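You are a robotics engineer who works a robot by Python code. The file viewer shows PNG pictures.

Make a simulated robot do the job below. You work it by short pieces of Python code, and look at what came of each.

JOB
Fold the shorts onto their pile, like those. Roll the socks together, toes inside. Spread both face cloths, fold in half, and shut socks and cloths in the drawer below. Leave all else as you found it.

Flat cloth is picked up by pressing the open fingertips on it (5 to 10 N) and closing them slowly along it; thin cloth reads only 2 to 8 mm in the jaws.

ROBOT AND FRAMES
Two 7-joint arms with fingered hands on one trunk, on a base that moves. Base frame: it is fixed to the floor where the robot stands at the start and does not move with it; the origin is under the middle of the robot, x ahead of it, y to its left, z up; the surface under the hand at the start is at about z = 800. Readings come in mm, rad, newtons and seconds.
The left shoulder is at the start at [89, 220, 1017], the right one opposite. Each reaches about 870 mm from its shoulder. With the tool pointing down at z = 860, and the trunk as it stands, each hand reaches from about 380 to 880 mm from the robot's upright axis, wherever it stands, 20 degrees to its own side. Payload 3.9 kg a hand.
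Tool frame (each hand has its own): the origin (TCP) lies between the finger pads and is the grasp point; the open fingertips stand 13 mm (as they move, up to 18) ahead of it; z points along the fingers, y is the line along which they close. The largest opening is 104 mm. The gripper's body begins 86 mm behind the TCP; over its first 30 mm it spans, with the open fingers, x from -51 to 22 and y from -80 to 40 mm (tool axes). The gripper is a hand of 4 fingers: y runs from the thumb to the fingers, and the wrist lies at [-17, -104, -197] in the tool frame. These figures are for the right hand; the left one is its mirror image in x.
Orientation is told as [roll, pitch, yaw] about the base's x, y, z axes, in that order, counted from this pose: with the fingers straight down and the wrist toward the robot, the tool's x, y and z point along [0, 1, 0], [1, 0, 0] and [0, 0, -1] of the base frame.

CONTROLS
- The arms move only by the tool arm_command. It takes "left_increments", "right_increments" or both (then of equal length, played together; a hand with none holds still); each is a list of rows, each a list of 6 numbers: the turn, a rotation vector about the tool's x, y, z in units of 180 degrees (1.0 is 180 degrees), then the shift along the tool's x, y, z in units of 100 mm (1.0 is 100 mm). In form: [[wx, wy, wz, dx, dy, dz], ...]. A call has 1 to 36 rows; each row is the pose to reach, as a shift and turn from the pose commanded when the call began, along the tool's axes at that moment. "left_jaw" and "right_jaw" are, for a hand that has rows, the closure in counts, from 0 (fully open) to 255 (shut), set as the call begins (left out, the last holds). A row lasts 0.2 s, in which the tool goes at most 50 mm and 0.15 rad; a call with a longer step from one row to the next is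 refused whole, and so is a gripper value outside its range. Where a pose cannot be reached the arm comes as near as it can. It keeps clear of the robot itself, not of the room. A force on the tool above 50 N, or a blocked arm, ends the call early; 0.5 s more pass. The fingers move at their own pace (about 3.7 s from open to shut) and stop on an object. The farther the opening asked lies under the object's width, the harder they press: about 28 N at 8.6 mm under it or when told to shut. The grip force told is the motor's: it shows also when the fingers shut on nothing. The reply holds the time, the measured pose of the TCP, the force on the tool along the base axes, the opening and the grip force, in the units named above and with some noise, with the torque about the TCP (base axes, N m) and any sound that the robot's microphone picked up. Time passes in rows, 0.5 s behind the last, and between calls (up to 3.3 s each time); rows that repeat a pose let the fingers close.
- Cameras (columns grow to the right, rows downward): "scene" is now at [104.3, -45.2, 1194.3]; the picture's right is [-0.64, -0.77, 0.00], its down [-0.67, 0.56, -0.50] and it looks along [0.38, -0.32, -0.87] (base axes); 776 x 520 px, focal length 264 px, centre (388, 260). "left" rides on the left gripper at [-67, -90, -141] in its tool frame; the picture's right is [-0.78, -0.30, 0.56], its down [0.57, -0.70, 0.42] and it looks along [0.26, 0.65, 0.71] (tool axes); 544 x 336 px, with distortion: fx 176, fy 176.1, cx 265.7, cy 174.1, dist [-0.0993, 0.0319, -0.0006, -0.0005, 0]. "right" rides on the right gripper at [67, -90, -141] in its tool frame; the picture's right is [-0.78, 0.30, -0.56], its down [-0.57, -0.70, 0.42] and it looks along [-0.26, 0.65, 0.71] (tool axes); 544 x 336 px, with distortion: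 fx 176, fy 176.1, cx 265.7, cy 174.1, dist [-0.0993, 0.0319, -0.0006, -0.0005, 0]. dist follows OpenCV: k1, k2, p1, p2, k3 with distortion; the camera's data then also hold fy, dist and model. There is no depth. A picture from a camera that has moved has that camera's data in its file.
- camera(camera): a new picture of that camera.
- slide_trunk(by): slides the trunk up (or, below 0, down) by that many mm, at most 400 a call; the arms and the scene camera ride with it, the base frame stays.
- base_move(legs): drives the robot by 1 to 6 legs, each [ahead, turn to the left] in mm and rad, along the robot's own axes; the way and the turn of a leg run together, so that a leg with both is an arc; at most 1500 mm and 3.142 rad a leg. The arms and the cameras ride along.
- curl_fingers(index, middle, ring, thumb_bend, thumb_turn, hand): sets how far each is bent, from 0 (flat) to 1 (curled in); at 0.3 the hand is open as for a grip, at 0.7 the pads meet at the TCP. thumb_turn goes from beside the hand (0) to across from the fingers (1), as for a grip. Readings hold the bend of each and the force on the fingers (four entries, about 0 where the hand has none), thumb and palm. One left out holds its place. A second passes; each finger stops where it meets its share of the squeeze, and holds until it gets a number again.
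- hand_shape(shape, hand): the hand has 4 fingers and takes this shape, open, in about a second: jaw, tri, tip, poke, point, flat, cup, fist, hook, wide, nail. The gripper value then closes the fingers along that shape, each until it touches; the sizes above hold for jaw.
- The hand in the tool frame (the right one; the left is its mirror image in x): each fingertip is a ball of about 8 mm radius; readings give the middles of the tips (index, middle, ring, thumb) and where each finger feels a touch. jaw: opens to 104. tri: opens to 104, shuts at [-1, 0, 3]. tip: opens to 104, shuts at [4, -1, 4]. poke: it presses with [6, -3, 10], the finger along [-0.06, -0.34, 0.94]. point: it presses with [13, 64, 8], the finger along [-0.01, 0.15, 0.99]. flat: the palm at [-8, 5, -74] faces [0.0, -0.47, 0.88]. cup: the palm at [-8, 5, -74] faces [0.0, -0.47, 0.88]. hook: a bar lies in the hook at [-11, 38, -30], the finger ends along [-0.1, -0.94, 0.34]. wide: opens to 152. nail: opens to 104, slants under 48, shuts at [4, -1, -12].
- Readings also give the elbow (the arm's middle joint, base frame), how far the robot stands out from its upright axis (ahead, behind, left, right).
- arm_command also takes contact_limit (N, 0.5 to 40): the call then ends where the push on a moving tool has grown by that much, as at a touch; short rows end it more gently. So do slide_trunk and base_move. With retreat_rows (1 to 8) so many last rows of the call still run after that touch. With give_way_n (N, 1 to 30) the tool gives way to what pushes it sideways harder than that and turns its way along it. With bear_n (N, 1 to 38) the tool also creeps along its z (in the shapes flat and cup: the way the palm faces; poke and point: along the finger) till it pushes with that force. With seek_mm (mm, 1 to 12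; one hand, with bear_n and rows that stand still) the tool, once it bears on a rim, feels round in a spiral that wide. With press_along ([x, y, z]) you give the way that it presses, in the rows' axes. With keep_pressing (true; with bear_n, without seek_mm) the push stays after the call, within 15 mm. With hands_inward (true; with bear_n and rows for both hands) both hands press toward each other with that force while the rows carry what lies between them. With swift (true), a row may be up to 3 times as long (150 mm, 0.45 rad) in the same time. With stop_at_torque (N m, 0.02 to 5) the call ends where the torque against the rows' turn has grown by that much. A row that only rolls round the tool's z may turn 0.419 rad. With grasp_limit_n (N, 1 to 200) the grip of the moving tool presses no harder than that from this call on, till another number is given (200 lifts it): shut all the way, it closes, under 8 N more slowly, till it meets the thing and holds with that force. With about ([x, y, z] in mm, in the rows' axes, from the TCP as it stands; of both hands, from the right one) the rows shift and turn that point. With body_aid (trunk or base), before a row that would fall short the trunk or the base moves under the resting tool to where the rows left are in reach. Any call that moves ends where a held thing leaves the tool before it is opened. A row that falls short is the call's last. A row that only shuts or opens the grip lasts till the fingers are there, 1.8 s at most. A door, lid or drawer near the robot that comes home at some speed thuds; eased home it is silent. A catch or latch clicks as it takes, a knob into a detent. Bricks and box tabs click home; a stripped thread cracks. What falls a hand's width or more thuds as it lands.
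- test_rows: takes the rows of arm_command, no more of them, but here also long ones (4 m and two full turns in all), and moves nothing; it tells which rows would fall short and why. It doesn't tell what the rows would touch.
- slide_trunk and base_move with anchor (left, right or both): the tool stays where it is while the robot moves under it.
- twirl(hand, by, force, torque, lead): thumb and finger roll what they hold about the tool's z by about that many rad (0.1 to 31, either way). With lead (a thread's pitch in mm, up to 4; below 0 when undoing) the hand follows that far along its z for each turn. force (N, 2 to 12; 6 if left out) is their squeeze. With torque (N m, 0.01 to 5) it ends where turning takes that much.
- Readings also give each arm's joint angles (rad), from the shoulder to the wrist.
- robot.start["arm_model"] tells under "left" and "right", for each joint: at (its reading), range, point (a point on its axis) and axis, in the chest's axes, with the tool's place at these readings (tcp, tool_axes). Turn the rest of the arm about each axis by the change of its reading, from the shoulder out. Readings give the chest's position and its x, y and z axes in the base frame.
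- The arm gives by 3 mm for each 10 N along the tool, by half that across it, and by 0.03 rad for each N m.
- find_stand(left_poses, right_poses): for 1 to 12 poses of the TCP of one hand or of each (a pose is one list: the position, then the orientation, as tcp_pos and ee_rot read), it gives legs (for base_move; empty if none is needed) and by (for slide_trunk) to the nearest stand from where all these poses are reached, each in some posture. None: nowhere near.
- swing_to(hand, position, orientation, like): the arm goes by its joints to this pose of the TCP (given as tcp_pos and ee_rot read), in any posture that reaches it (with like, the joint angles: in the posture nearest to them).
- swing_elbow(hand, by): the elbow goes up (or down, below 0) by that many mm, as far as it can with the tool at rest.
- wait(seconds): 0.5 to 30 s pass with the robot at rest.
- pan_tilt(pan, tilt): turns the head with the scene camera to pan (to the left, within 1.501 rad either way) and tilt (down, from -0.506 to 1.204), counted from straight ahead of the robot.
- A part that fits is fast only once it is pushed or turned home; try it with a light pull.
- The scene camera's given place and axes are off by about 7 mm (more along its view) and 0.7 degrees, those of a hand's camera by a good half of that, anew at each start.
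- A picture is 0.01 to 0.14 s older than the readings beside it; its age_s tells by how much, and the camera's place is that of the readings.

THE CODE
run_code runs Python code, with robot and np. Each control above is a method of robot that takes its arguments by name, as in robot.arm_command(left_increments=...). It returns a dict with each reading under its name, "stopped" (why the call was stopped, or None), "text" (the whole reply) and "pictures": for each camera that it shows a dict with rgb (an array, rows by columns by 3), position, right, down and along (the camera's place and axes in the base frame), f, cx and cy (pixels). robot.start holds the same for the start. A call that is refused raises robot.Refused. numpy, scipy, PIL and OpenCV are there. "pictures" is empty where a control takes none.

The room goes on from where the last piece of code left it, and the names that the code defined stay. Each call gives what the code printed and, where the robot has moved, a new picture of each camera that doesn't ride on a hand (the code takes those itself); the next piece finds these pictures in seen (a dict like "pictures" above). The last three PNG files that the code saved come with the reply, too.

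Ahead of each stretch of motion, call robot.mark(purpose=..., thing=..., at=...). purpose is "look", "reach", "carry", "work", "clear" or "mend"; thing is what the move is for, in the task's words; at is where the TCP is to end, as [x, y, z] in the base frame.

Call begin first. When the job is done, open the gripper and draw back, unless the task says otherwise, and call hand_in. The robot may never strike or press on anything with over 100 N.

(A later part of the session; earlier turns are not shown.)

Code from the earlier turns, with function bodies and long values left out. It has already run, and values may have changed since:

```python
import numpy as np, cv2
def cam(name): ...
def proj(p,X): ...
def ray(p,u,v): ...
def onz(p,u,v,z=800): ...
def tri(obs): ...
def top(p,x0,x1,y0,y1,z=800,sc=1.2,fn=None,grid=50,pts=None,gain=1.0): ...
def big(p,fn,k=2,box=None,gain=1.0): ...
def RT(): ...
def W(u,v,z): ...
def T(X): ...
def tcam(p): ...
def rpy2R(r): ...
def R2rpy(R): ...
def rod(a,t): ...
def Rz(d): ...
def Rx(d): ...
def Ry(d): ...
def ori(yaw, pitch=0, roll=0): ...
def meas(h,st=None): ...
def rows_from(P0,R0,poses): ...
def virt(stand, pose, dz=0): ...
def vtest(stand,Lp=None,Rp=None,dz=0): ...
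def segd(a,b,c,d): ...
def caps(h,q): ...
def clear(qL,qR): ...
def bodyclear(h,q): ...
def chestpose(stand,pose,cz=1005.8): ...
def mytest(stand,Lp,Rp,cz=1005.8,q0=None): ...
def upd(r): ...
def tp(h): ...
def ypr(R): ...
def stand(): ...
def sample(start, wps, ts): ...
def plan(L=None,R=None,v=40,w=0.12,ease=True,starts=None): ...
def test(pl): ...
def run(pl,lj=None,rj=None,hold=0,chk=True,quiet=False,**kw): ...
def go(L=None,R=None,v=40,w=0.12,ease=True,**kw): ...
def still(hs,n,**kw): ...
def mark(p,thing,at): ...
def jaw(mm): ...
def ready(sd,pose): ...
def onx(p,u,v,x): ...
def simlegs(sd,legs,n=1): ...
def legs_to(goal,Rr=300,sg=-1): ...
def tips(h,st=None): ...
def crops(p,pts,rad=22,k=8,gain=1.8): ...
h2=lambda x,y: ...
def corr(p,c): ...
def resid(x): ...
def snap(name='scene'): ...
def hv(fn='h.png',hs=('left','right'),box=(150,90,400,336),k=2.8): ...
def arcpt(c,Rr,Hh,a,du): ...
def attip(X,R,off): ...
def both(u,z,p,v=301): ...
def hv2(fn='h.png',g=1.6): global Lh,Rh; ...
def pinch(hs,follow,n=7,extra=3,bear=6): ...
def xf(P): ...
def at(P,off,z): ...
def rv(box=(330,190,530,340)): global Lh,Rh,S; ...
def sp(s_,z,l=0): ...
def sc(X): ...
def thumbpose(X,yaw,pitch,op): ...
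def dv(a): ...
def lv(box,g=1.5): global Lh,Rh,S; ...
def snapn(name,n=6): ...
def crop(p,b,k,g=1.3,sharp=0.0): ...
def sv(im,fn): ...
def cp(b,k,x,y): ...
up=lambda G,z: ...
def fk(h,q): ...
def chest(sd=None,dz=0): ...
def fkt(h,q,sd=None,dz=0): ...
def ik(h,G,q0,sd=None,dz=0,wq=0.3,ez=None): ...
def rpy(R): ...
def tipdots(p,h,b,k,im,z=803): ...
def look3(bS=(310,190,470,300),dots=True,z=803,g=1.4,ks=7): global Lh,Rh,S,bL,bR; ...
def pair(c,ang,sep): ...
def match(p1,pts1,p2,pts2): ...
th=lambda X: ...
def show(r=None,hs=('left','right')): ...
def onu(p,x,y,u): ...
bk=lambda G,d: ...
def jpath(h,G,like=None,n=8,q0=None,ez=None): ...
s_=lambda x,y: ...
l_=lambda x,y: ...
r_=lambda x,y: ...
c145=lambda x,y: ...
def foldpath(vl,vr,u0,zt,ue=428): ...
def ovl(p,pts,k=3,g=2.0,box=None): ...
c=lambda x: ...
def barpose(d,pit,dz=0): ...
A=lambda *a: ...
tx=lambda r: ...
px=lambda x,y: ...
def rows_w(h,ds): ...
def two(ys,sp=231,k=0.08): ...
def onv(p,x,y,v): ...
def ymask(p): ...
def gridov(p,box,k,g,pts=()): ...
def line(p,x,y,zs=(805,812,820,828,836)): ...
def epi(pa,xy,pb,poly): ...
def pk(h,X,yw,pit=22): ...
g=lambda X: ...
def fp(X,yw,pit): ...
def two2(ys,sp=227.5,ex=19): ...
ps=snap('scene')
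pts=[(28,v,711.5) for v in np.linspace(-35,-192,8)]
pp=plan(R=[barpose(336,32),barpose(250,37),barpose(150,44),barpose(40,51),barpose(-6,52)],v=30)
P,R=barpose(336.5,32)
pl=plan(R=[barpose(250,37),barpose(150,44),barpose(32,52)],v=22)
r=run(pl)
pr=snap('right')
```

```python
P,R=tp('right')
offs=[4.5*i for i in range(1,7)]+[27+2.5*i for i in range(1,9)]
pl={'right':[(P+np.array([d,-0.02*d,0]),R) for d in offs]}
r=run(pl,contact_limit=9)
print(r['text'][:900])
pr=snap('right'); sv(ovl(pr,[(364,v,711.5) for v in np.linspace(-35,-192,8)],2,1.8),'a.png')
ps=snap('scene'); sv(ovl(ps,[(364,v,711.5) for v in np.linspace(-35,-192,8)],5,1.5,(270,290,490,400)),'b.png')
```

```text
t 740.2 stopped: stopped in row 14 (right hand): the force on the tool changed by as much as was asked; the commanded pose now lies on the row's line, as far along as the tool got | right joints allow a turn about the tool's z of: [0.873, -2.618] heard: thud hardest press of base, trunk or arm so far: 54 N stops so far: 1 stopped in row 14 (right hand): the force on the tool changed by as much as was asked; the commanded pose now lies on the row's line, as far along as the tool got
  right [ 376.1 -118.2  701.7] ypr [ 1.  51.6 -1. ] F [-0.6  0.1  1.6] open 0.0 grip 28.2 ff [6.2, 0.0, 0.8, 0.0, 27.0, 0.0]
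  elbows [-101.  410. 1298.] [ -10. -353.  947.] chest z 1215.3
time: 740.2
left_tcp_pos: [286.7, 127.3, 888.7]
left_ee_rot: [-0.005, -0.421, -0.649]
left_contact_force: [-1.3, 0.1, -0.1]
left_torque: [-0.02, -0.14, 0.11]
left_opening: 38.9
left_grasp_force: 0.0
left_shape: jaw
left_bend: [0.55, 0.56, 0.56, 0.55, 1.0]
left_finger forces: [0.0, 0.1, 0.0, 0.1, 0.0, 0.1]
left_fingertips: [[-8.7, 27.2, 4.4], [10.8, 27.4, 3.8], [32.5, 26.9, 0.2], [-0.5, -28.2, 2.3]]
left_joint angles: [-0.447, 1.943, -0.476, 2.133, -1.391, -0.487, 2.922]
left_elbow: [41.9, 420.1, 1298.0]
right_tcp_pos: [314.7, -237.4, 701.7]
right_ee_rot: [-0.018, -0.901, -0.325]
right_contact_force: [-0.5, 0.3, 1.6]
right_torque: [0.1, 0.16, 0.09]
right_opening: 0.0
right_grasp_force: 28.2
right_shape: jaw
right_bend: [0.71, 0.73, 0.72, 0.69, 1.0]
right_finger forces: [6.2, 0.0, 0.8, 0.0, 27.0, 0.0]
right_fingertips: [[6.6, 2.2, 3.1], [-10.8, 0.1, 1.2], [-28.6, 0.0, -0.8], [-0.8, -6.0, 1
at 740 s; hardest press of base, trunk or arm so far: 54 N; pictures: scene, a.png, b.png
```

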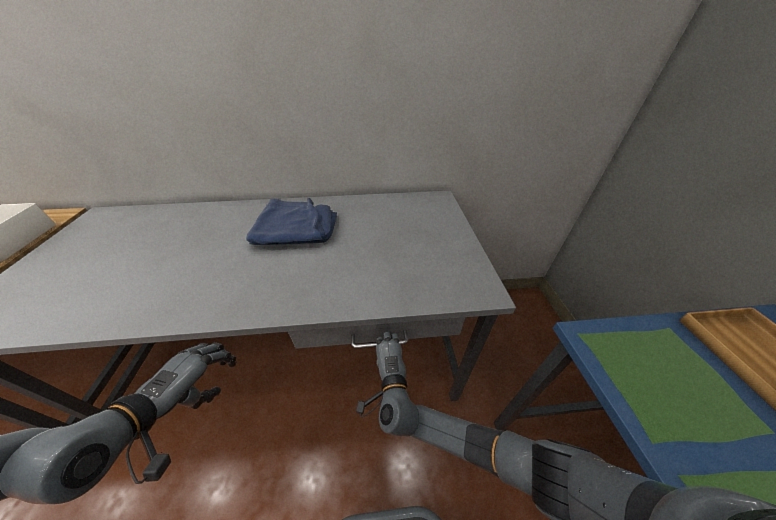

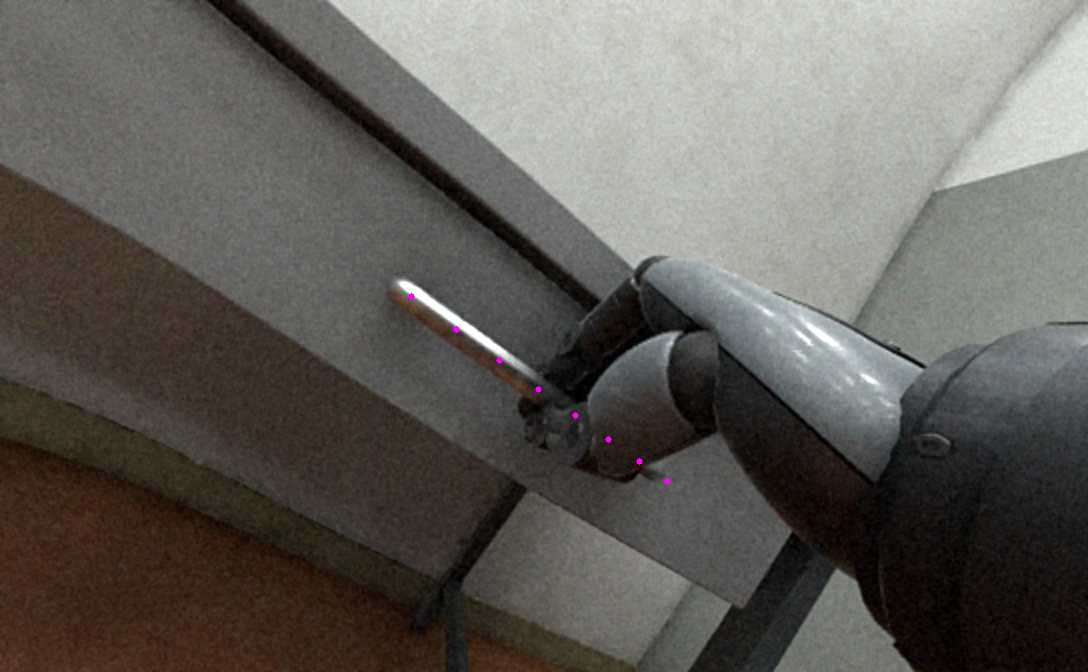

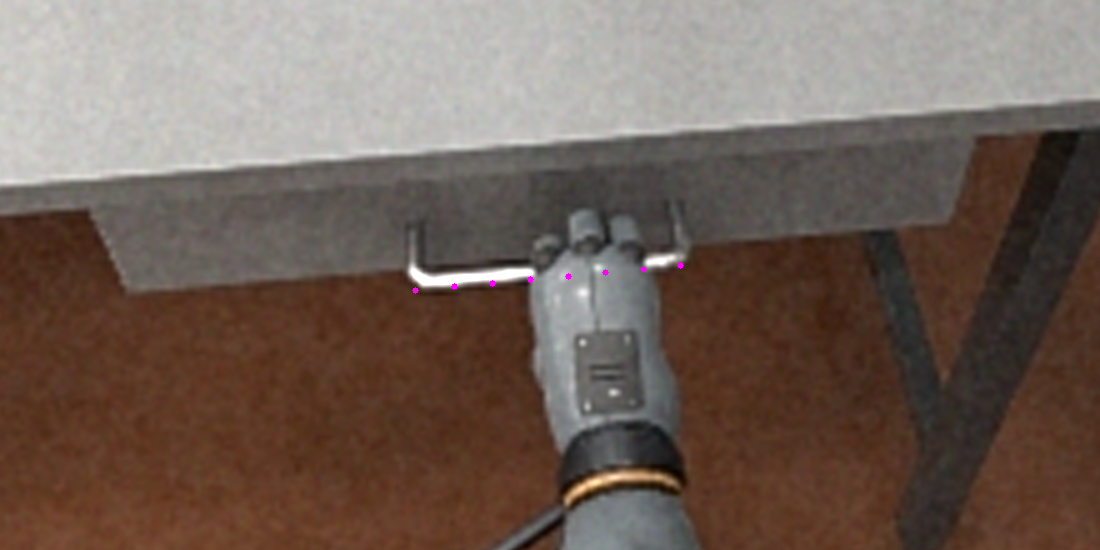

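```python
P,R=tp('right')
mark('clear','drawer handle',(200,-215,840))
Pb=P-R[:,2]*48
plb=plan(R=[(Pb,R)],v=14)
plb={'right':[(P,R)]*5+plb['right']}
print(len(plb['right']), test(plb))
Pl,Rl=tp('left')
pl2=plan(R=[(Pb-R[:,2]*60,R),(np.array([200,-215,840.]),ori(5,38))],L=[(Pl+np.array([-8,0,0]),Rl),(Pl+np.array([-25,0,0]),Rl)],v=36,starts={'right':(Pb,R)})
print(test(pl2))
r=run(plb,rj=jaw(34))
pr=snap('right'); sv(ovl(pr,[(364,v,711.5) for v in np.linspace(-35,-192,8)],2,1.8),'a.png')
print(tips('right'))
if not r['stopped'] and np.linalg.norm(r['right_contact_force'])<4:
    pl2=plan(R=[(Pb-R[:,2]*60,R),(np.array([200,-215,840.]),ori(5,38))],L=[(Pl+np.array([-8,0,0]),Rl),(Pl+np.array([-25,0,0]),Rl)],v=28)
    r=run(pl2,lj=0,rj=0,hold=2)
ps=snap('scene'); sv(ovl(ps,[(364,v,711.5) for v in np.linspace(-35,-192,8)],5,1.5,(270,290,490,400)),'b.png')
```

```text
10 every row is in reach
every row is in reach
t 743.8 stopped: None | right joints allow a turn about the tool's z of: [1.222, -2.618] hardest press of base, trunk or arm so far: 54 N stops so far: 1
  right [ 338.5 -118.1  733.7] ypr [ 0.9 51.5 -1. ] F [ 1.1 -0.8  1.4] open 33.6 grip 0.1 ff [0.1, 0.1, 0.0, 0.1, 0.0, 0.0]
  elbows [-101.  410. 1298.] [ -43. -384.  943.] chest z 1215.3
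[[ 357.1 -109.2  749.4]
 [ 357.5 -128.2  751.1]
 [ 352.4 -150.4  752.7]
 [ 323.9 -118.3  712.1]]
t 746.3 stopped: None | left joints allow a turn about the tool's z of: [0.0, -2.094] right joints allow a turn about the tool's z of: [1.92, -2.094] hardest press of base, trunk or arm so far: 54 N stops so far: 1
  left [202.6 215.8 888.7] ypr [-17.6  24.1  -0.3] F [-1.   0.1 -0.2] open 97.4 grip 0.0 ff [0.0, 0.0, 0.0, 0.1, 0.0, 0.0]
  right [ 199.8 -214.9  839.6] ypr [ 4.9 38.1  0.3] F [ 1.1 -0.4  1. ] open 102.7 grip 0.0 ff [0.0, 0.0, 0.0, 0.1, 0.1, 0.0]
  elbows [ -89.  400. 1321.] [-158. -537. 1033.] chest z 1214.8
at 747 s; hardest press of base, trunk or arm so far: 54 N; pictures: scene, a.png, b.png
```

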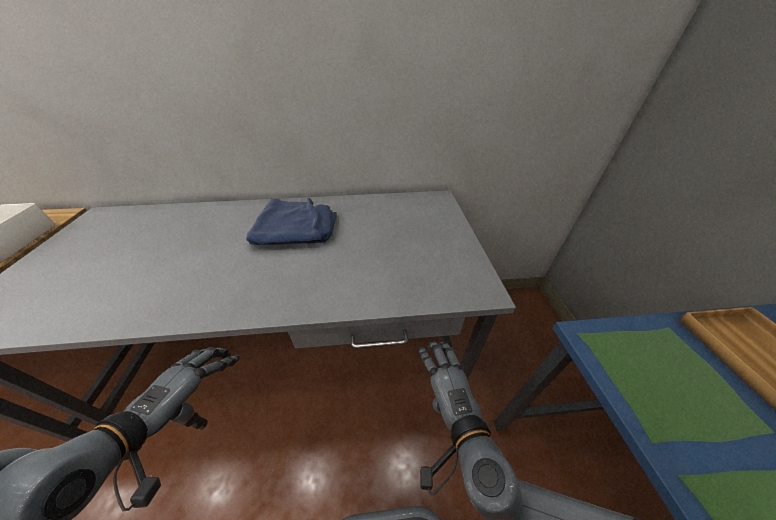

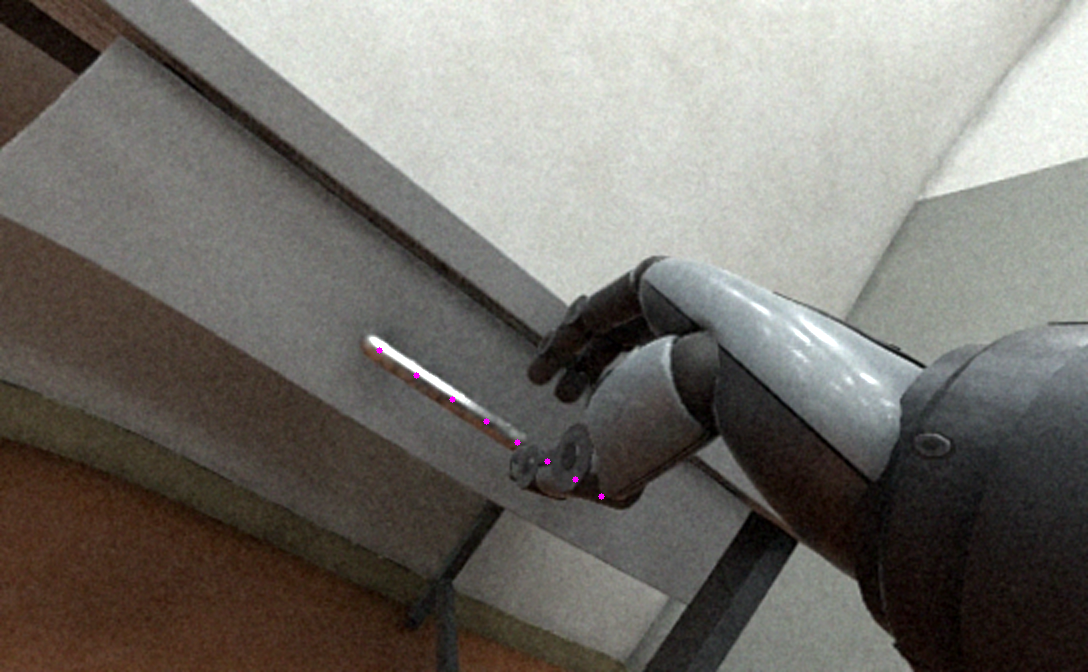

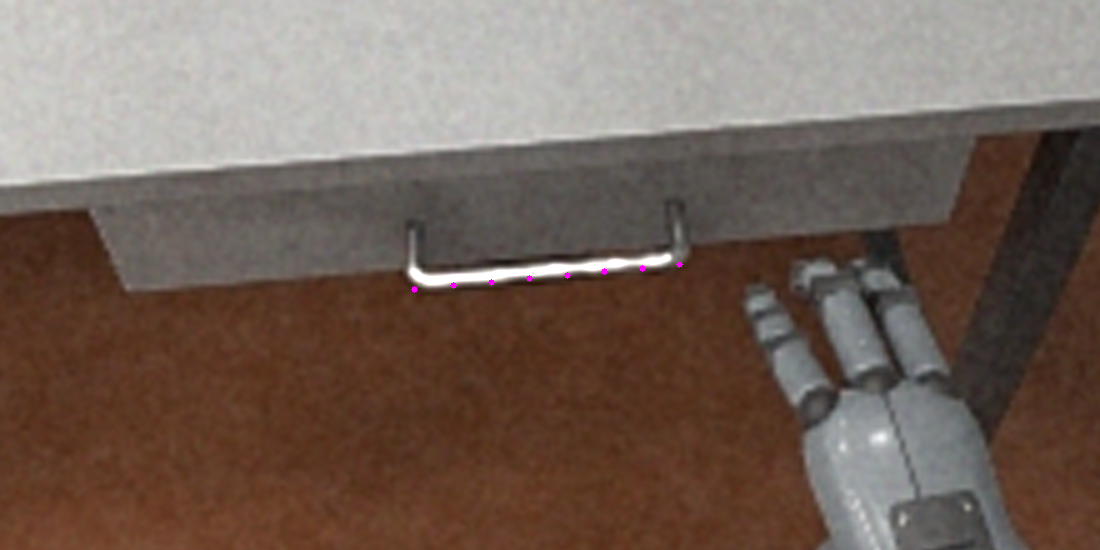

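```python
ps=snapn('scene',4)
sv(ovl(ps,[],7,1.5,(225,180,360,265)),'a.png')
sv(robot.start['pictures']['scene']['rgb'],'b.png')
pl_=snap('left'); pr_=snap('right')
sv(np.vstack([ovl(pl_,[],2,1.6),ovl(pr_,[],2,1.6)]),'c.png')
```

```text
at 753 s; hardest press of base, trunk or arm so far: 54 N; pictures: a.png, b.png, c.png
```

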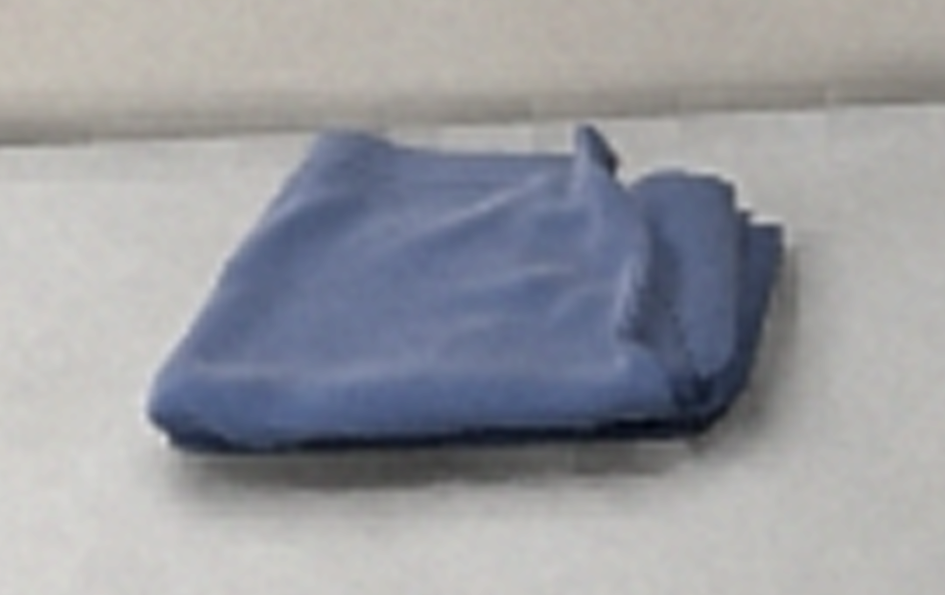

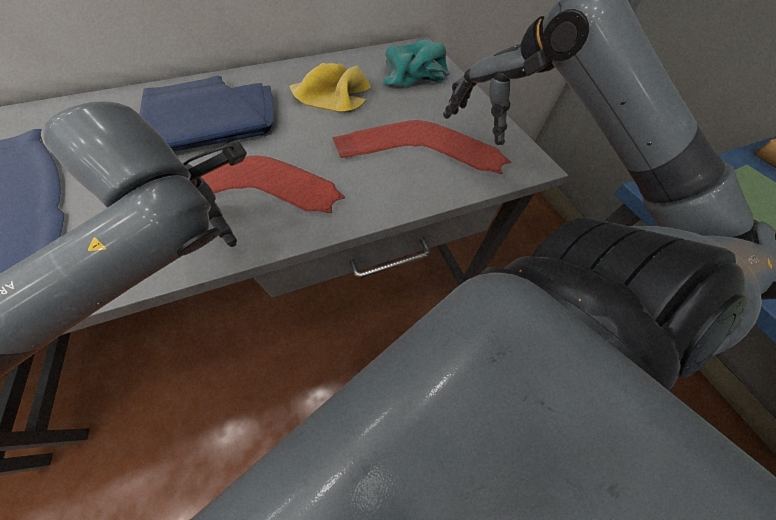

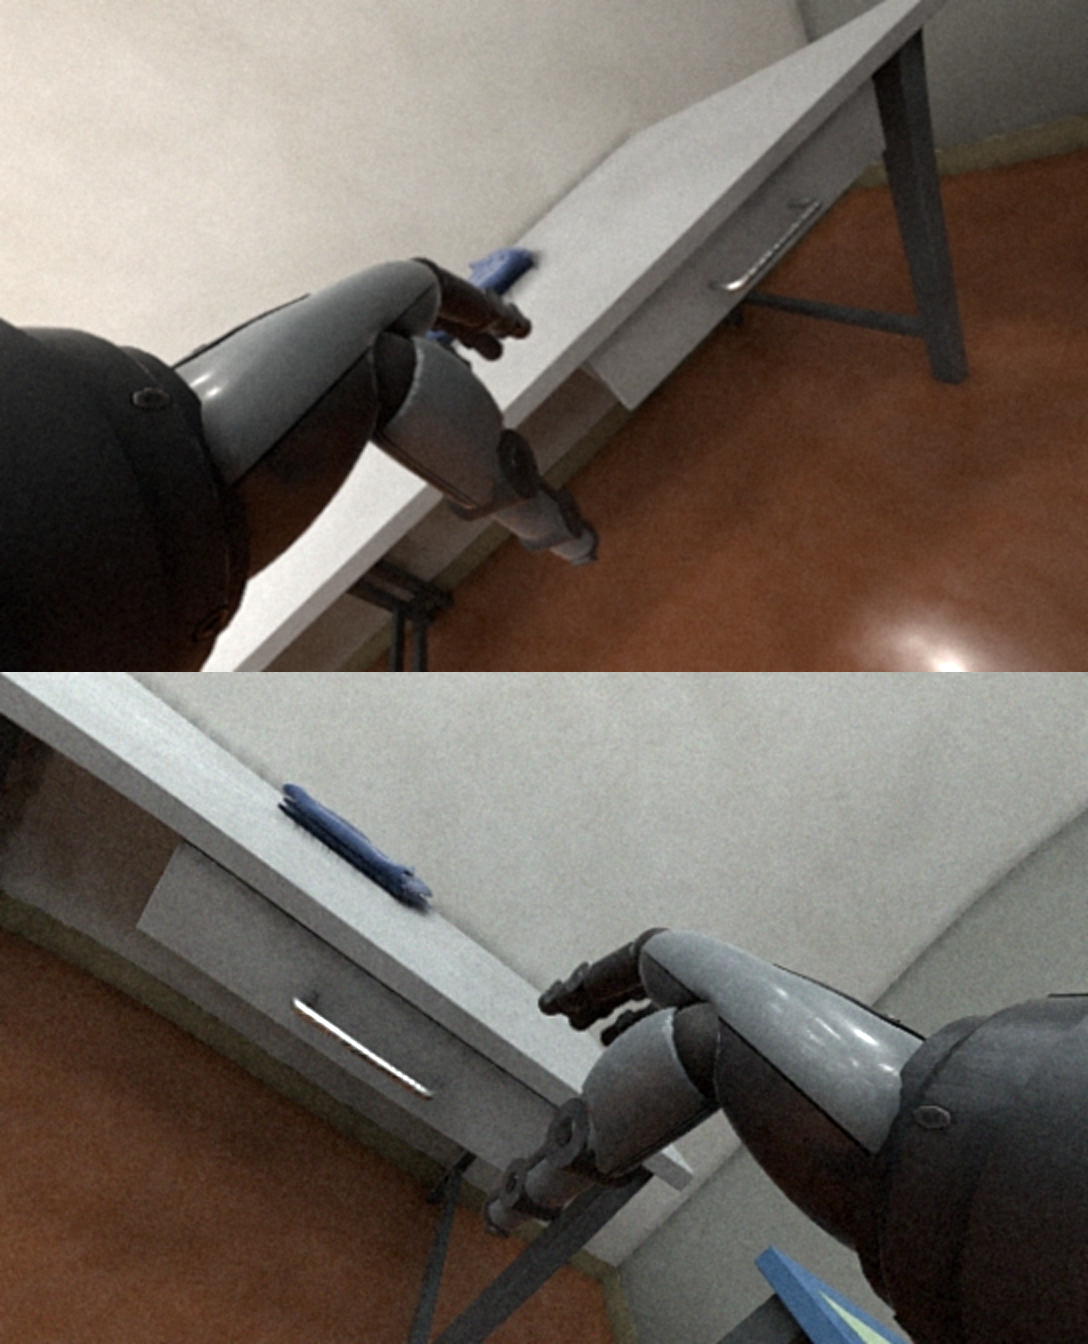

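Request:
hand_in()

```text
Handed in.
```

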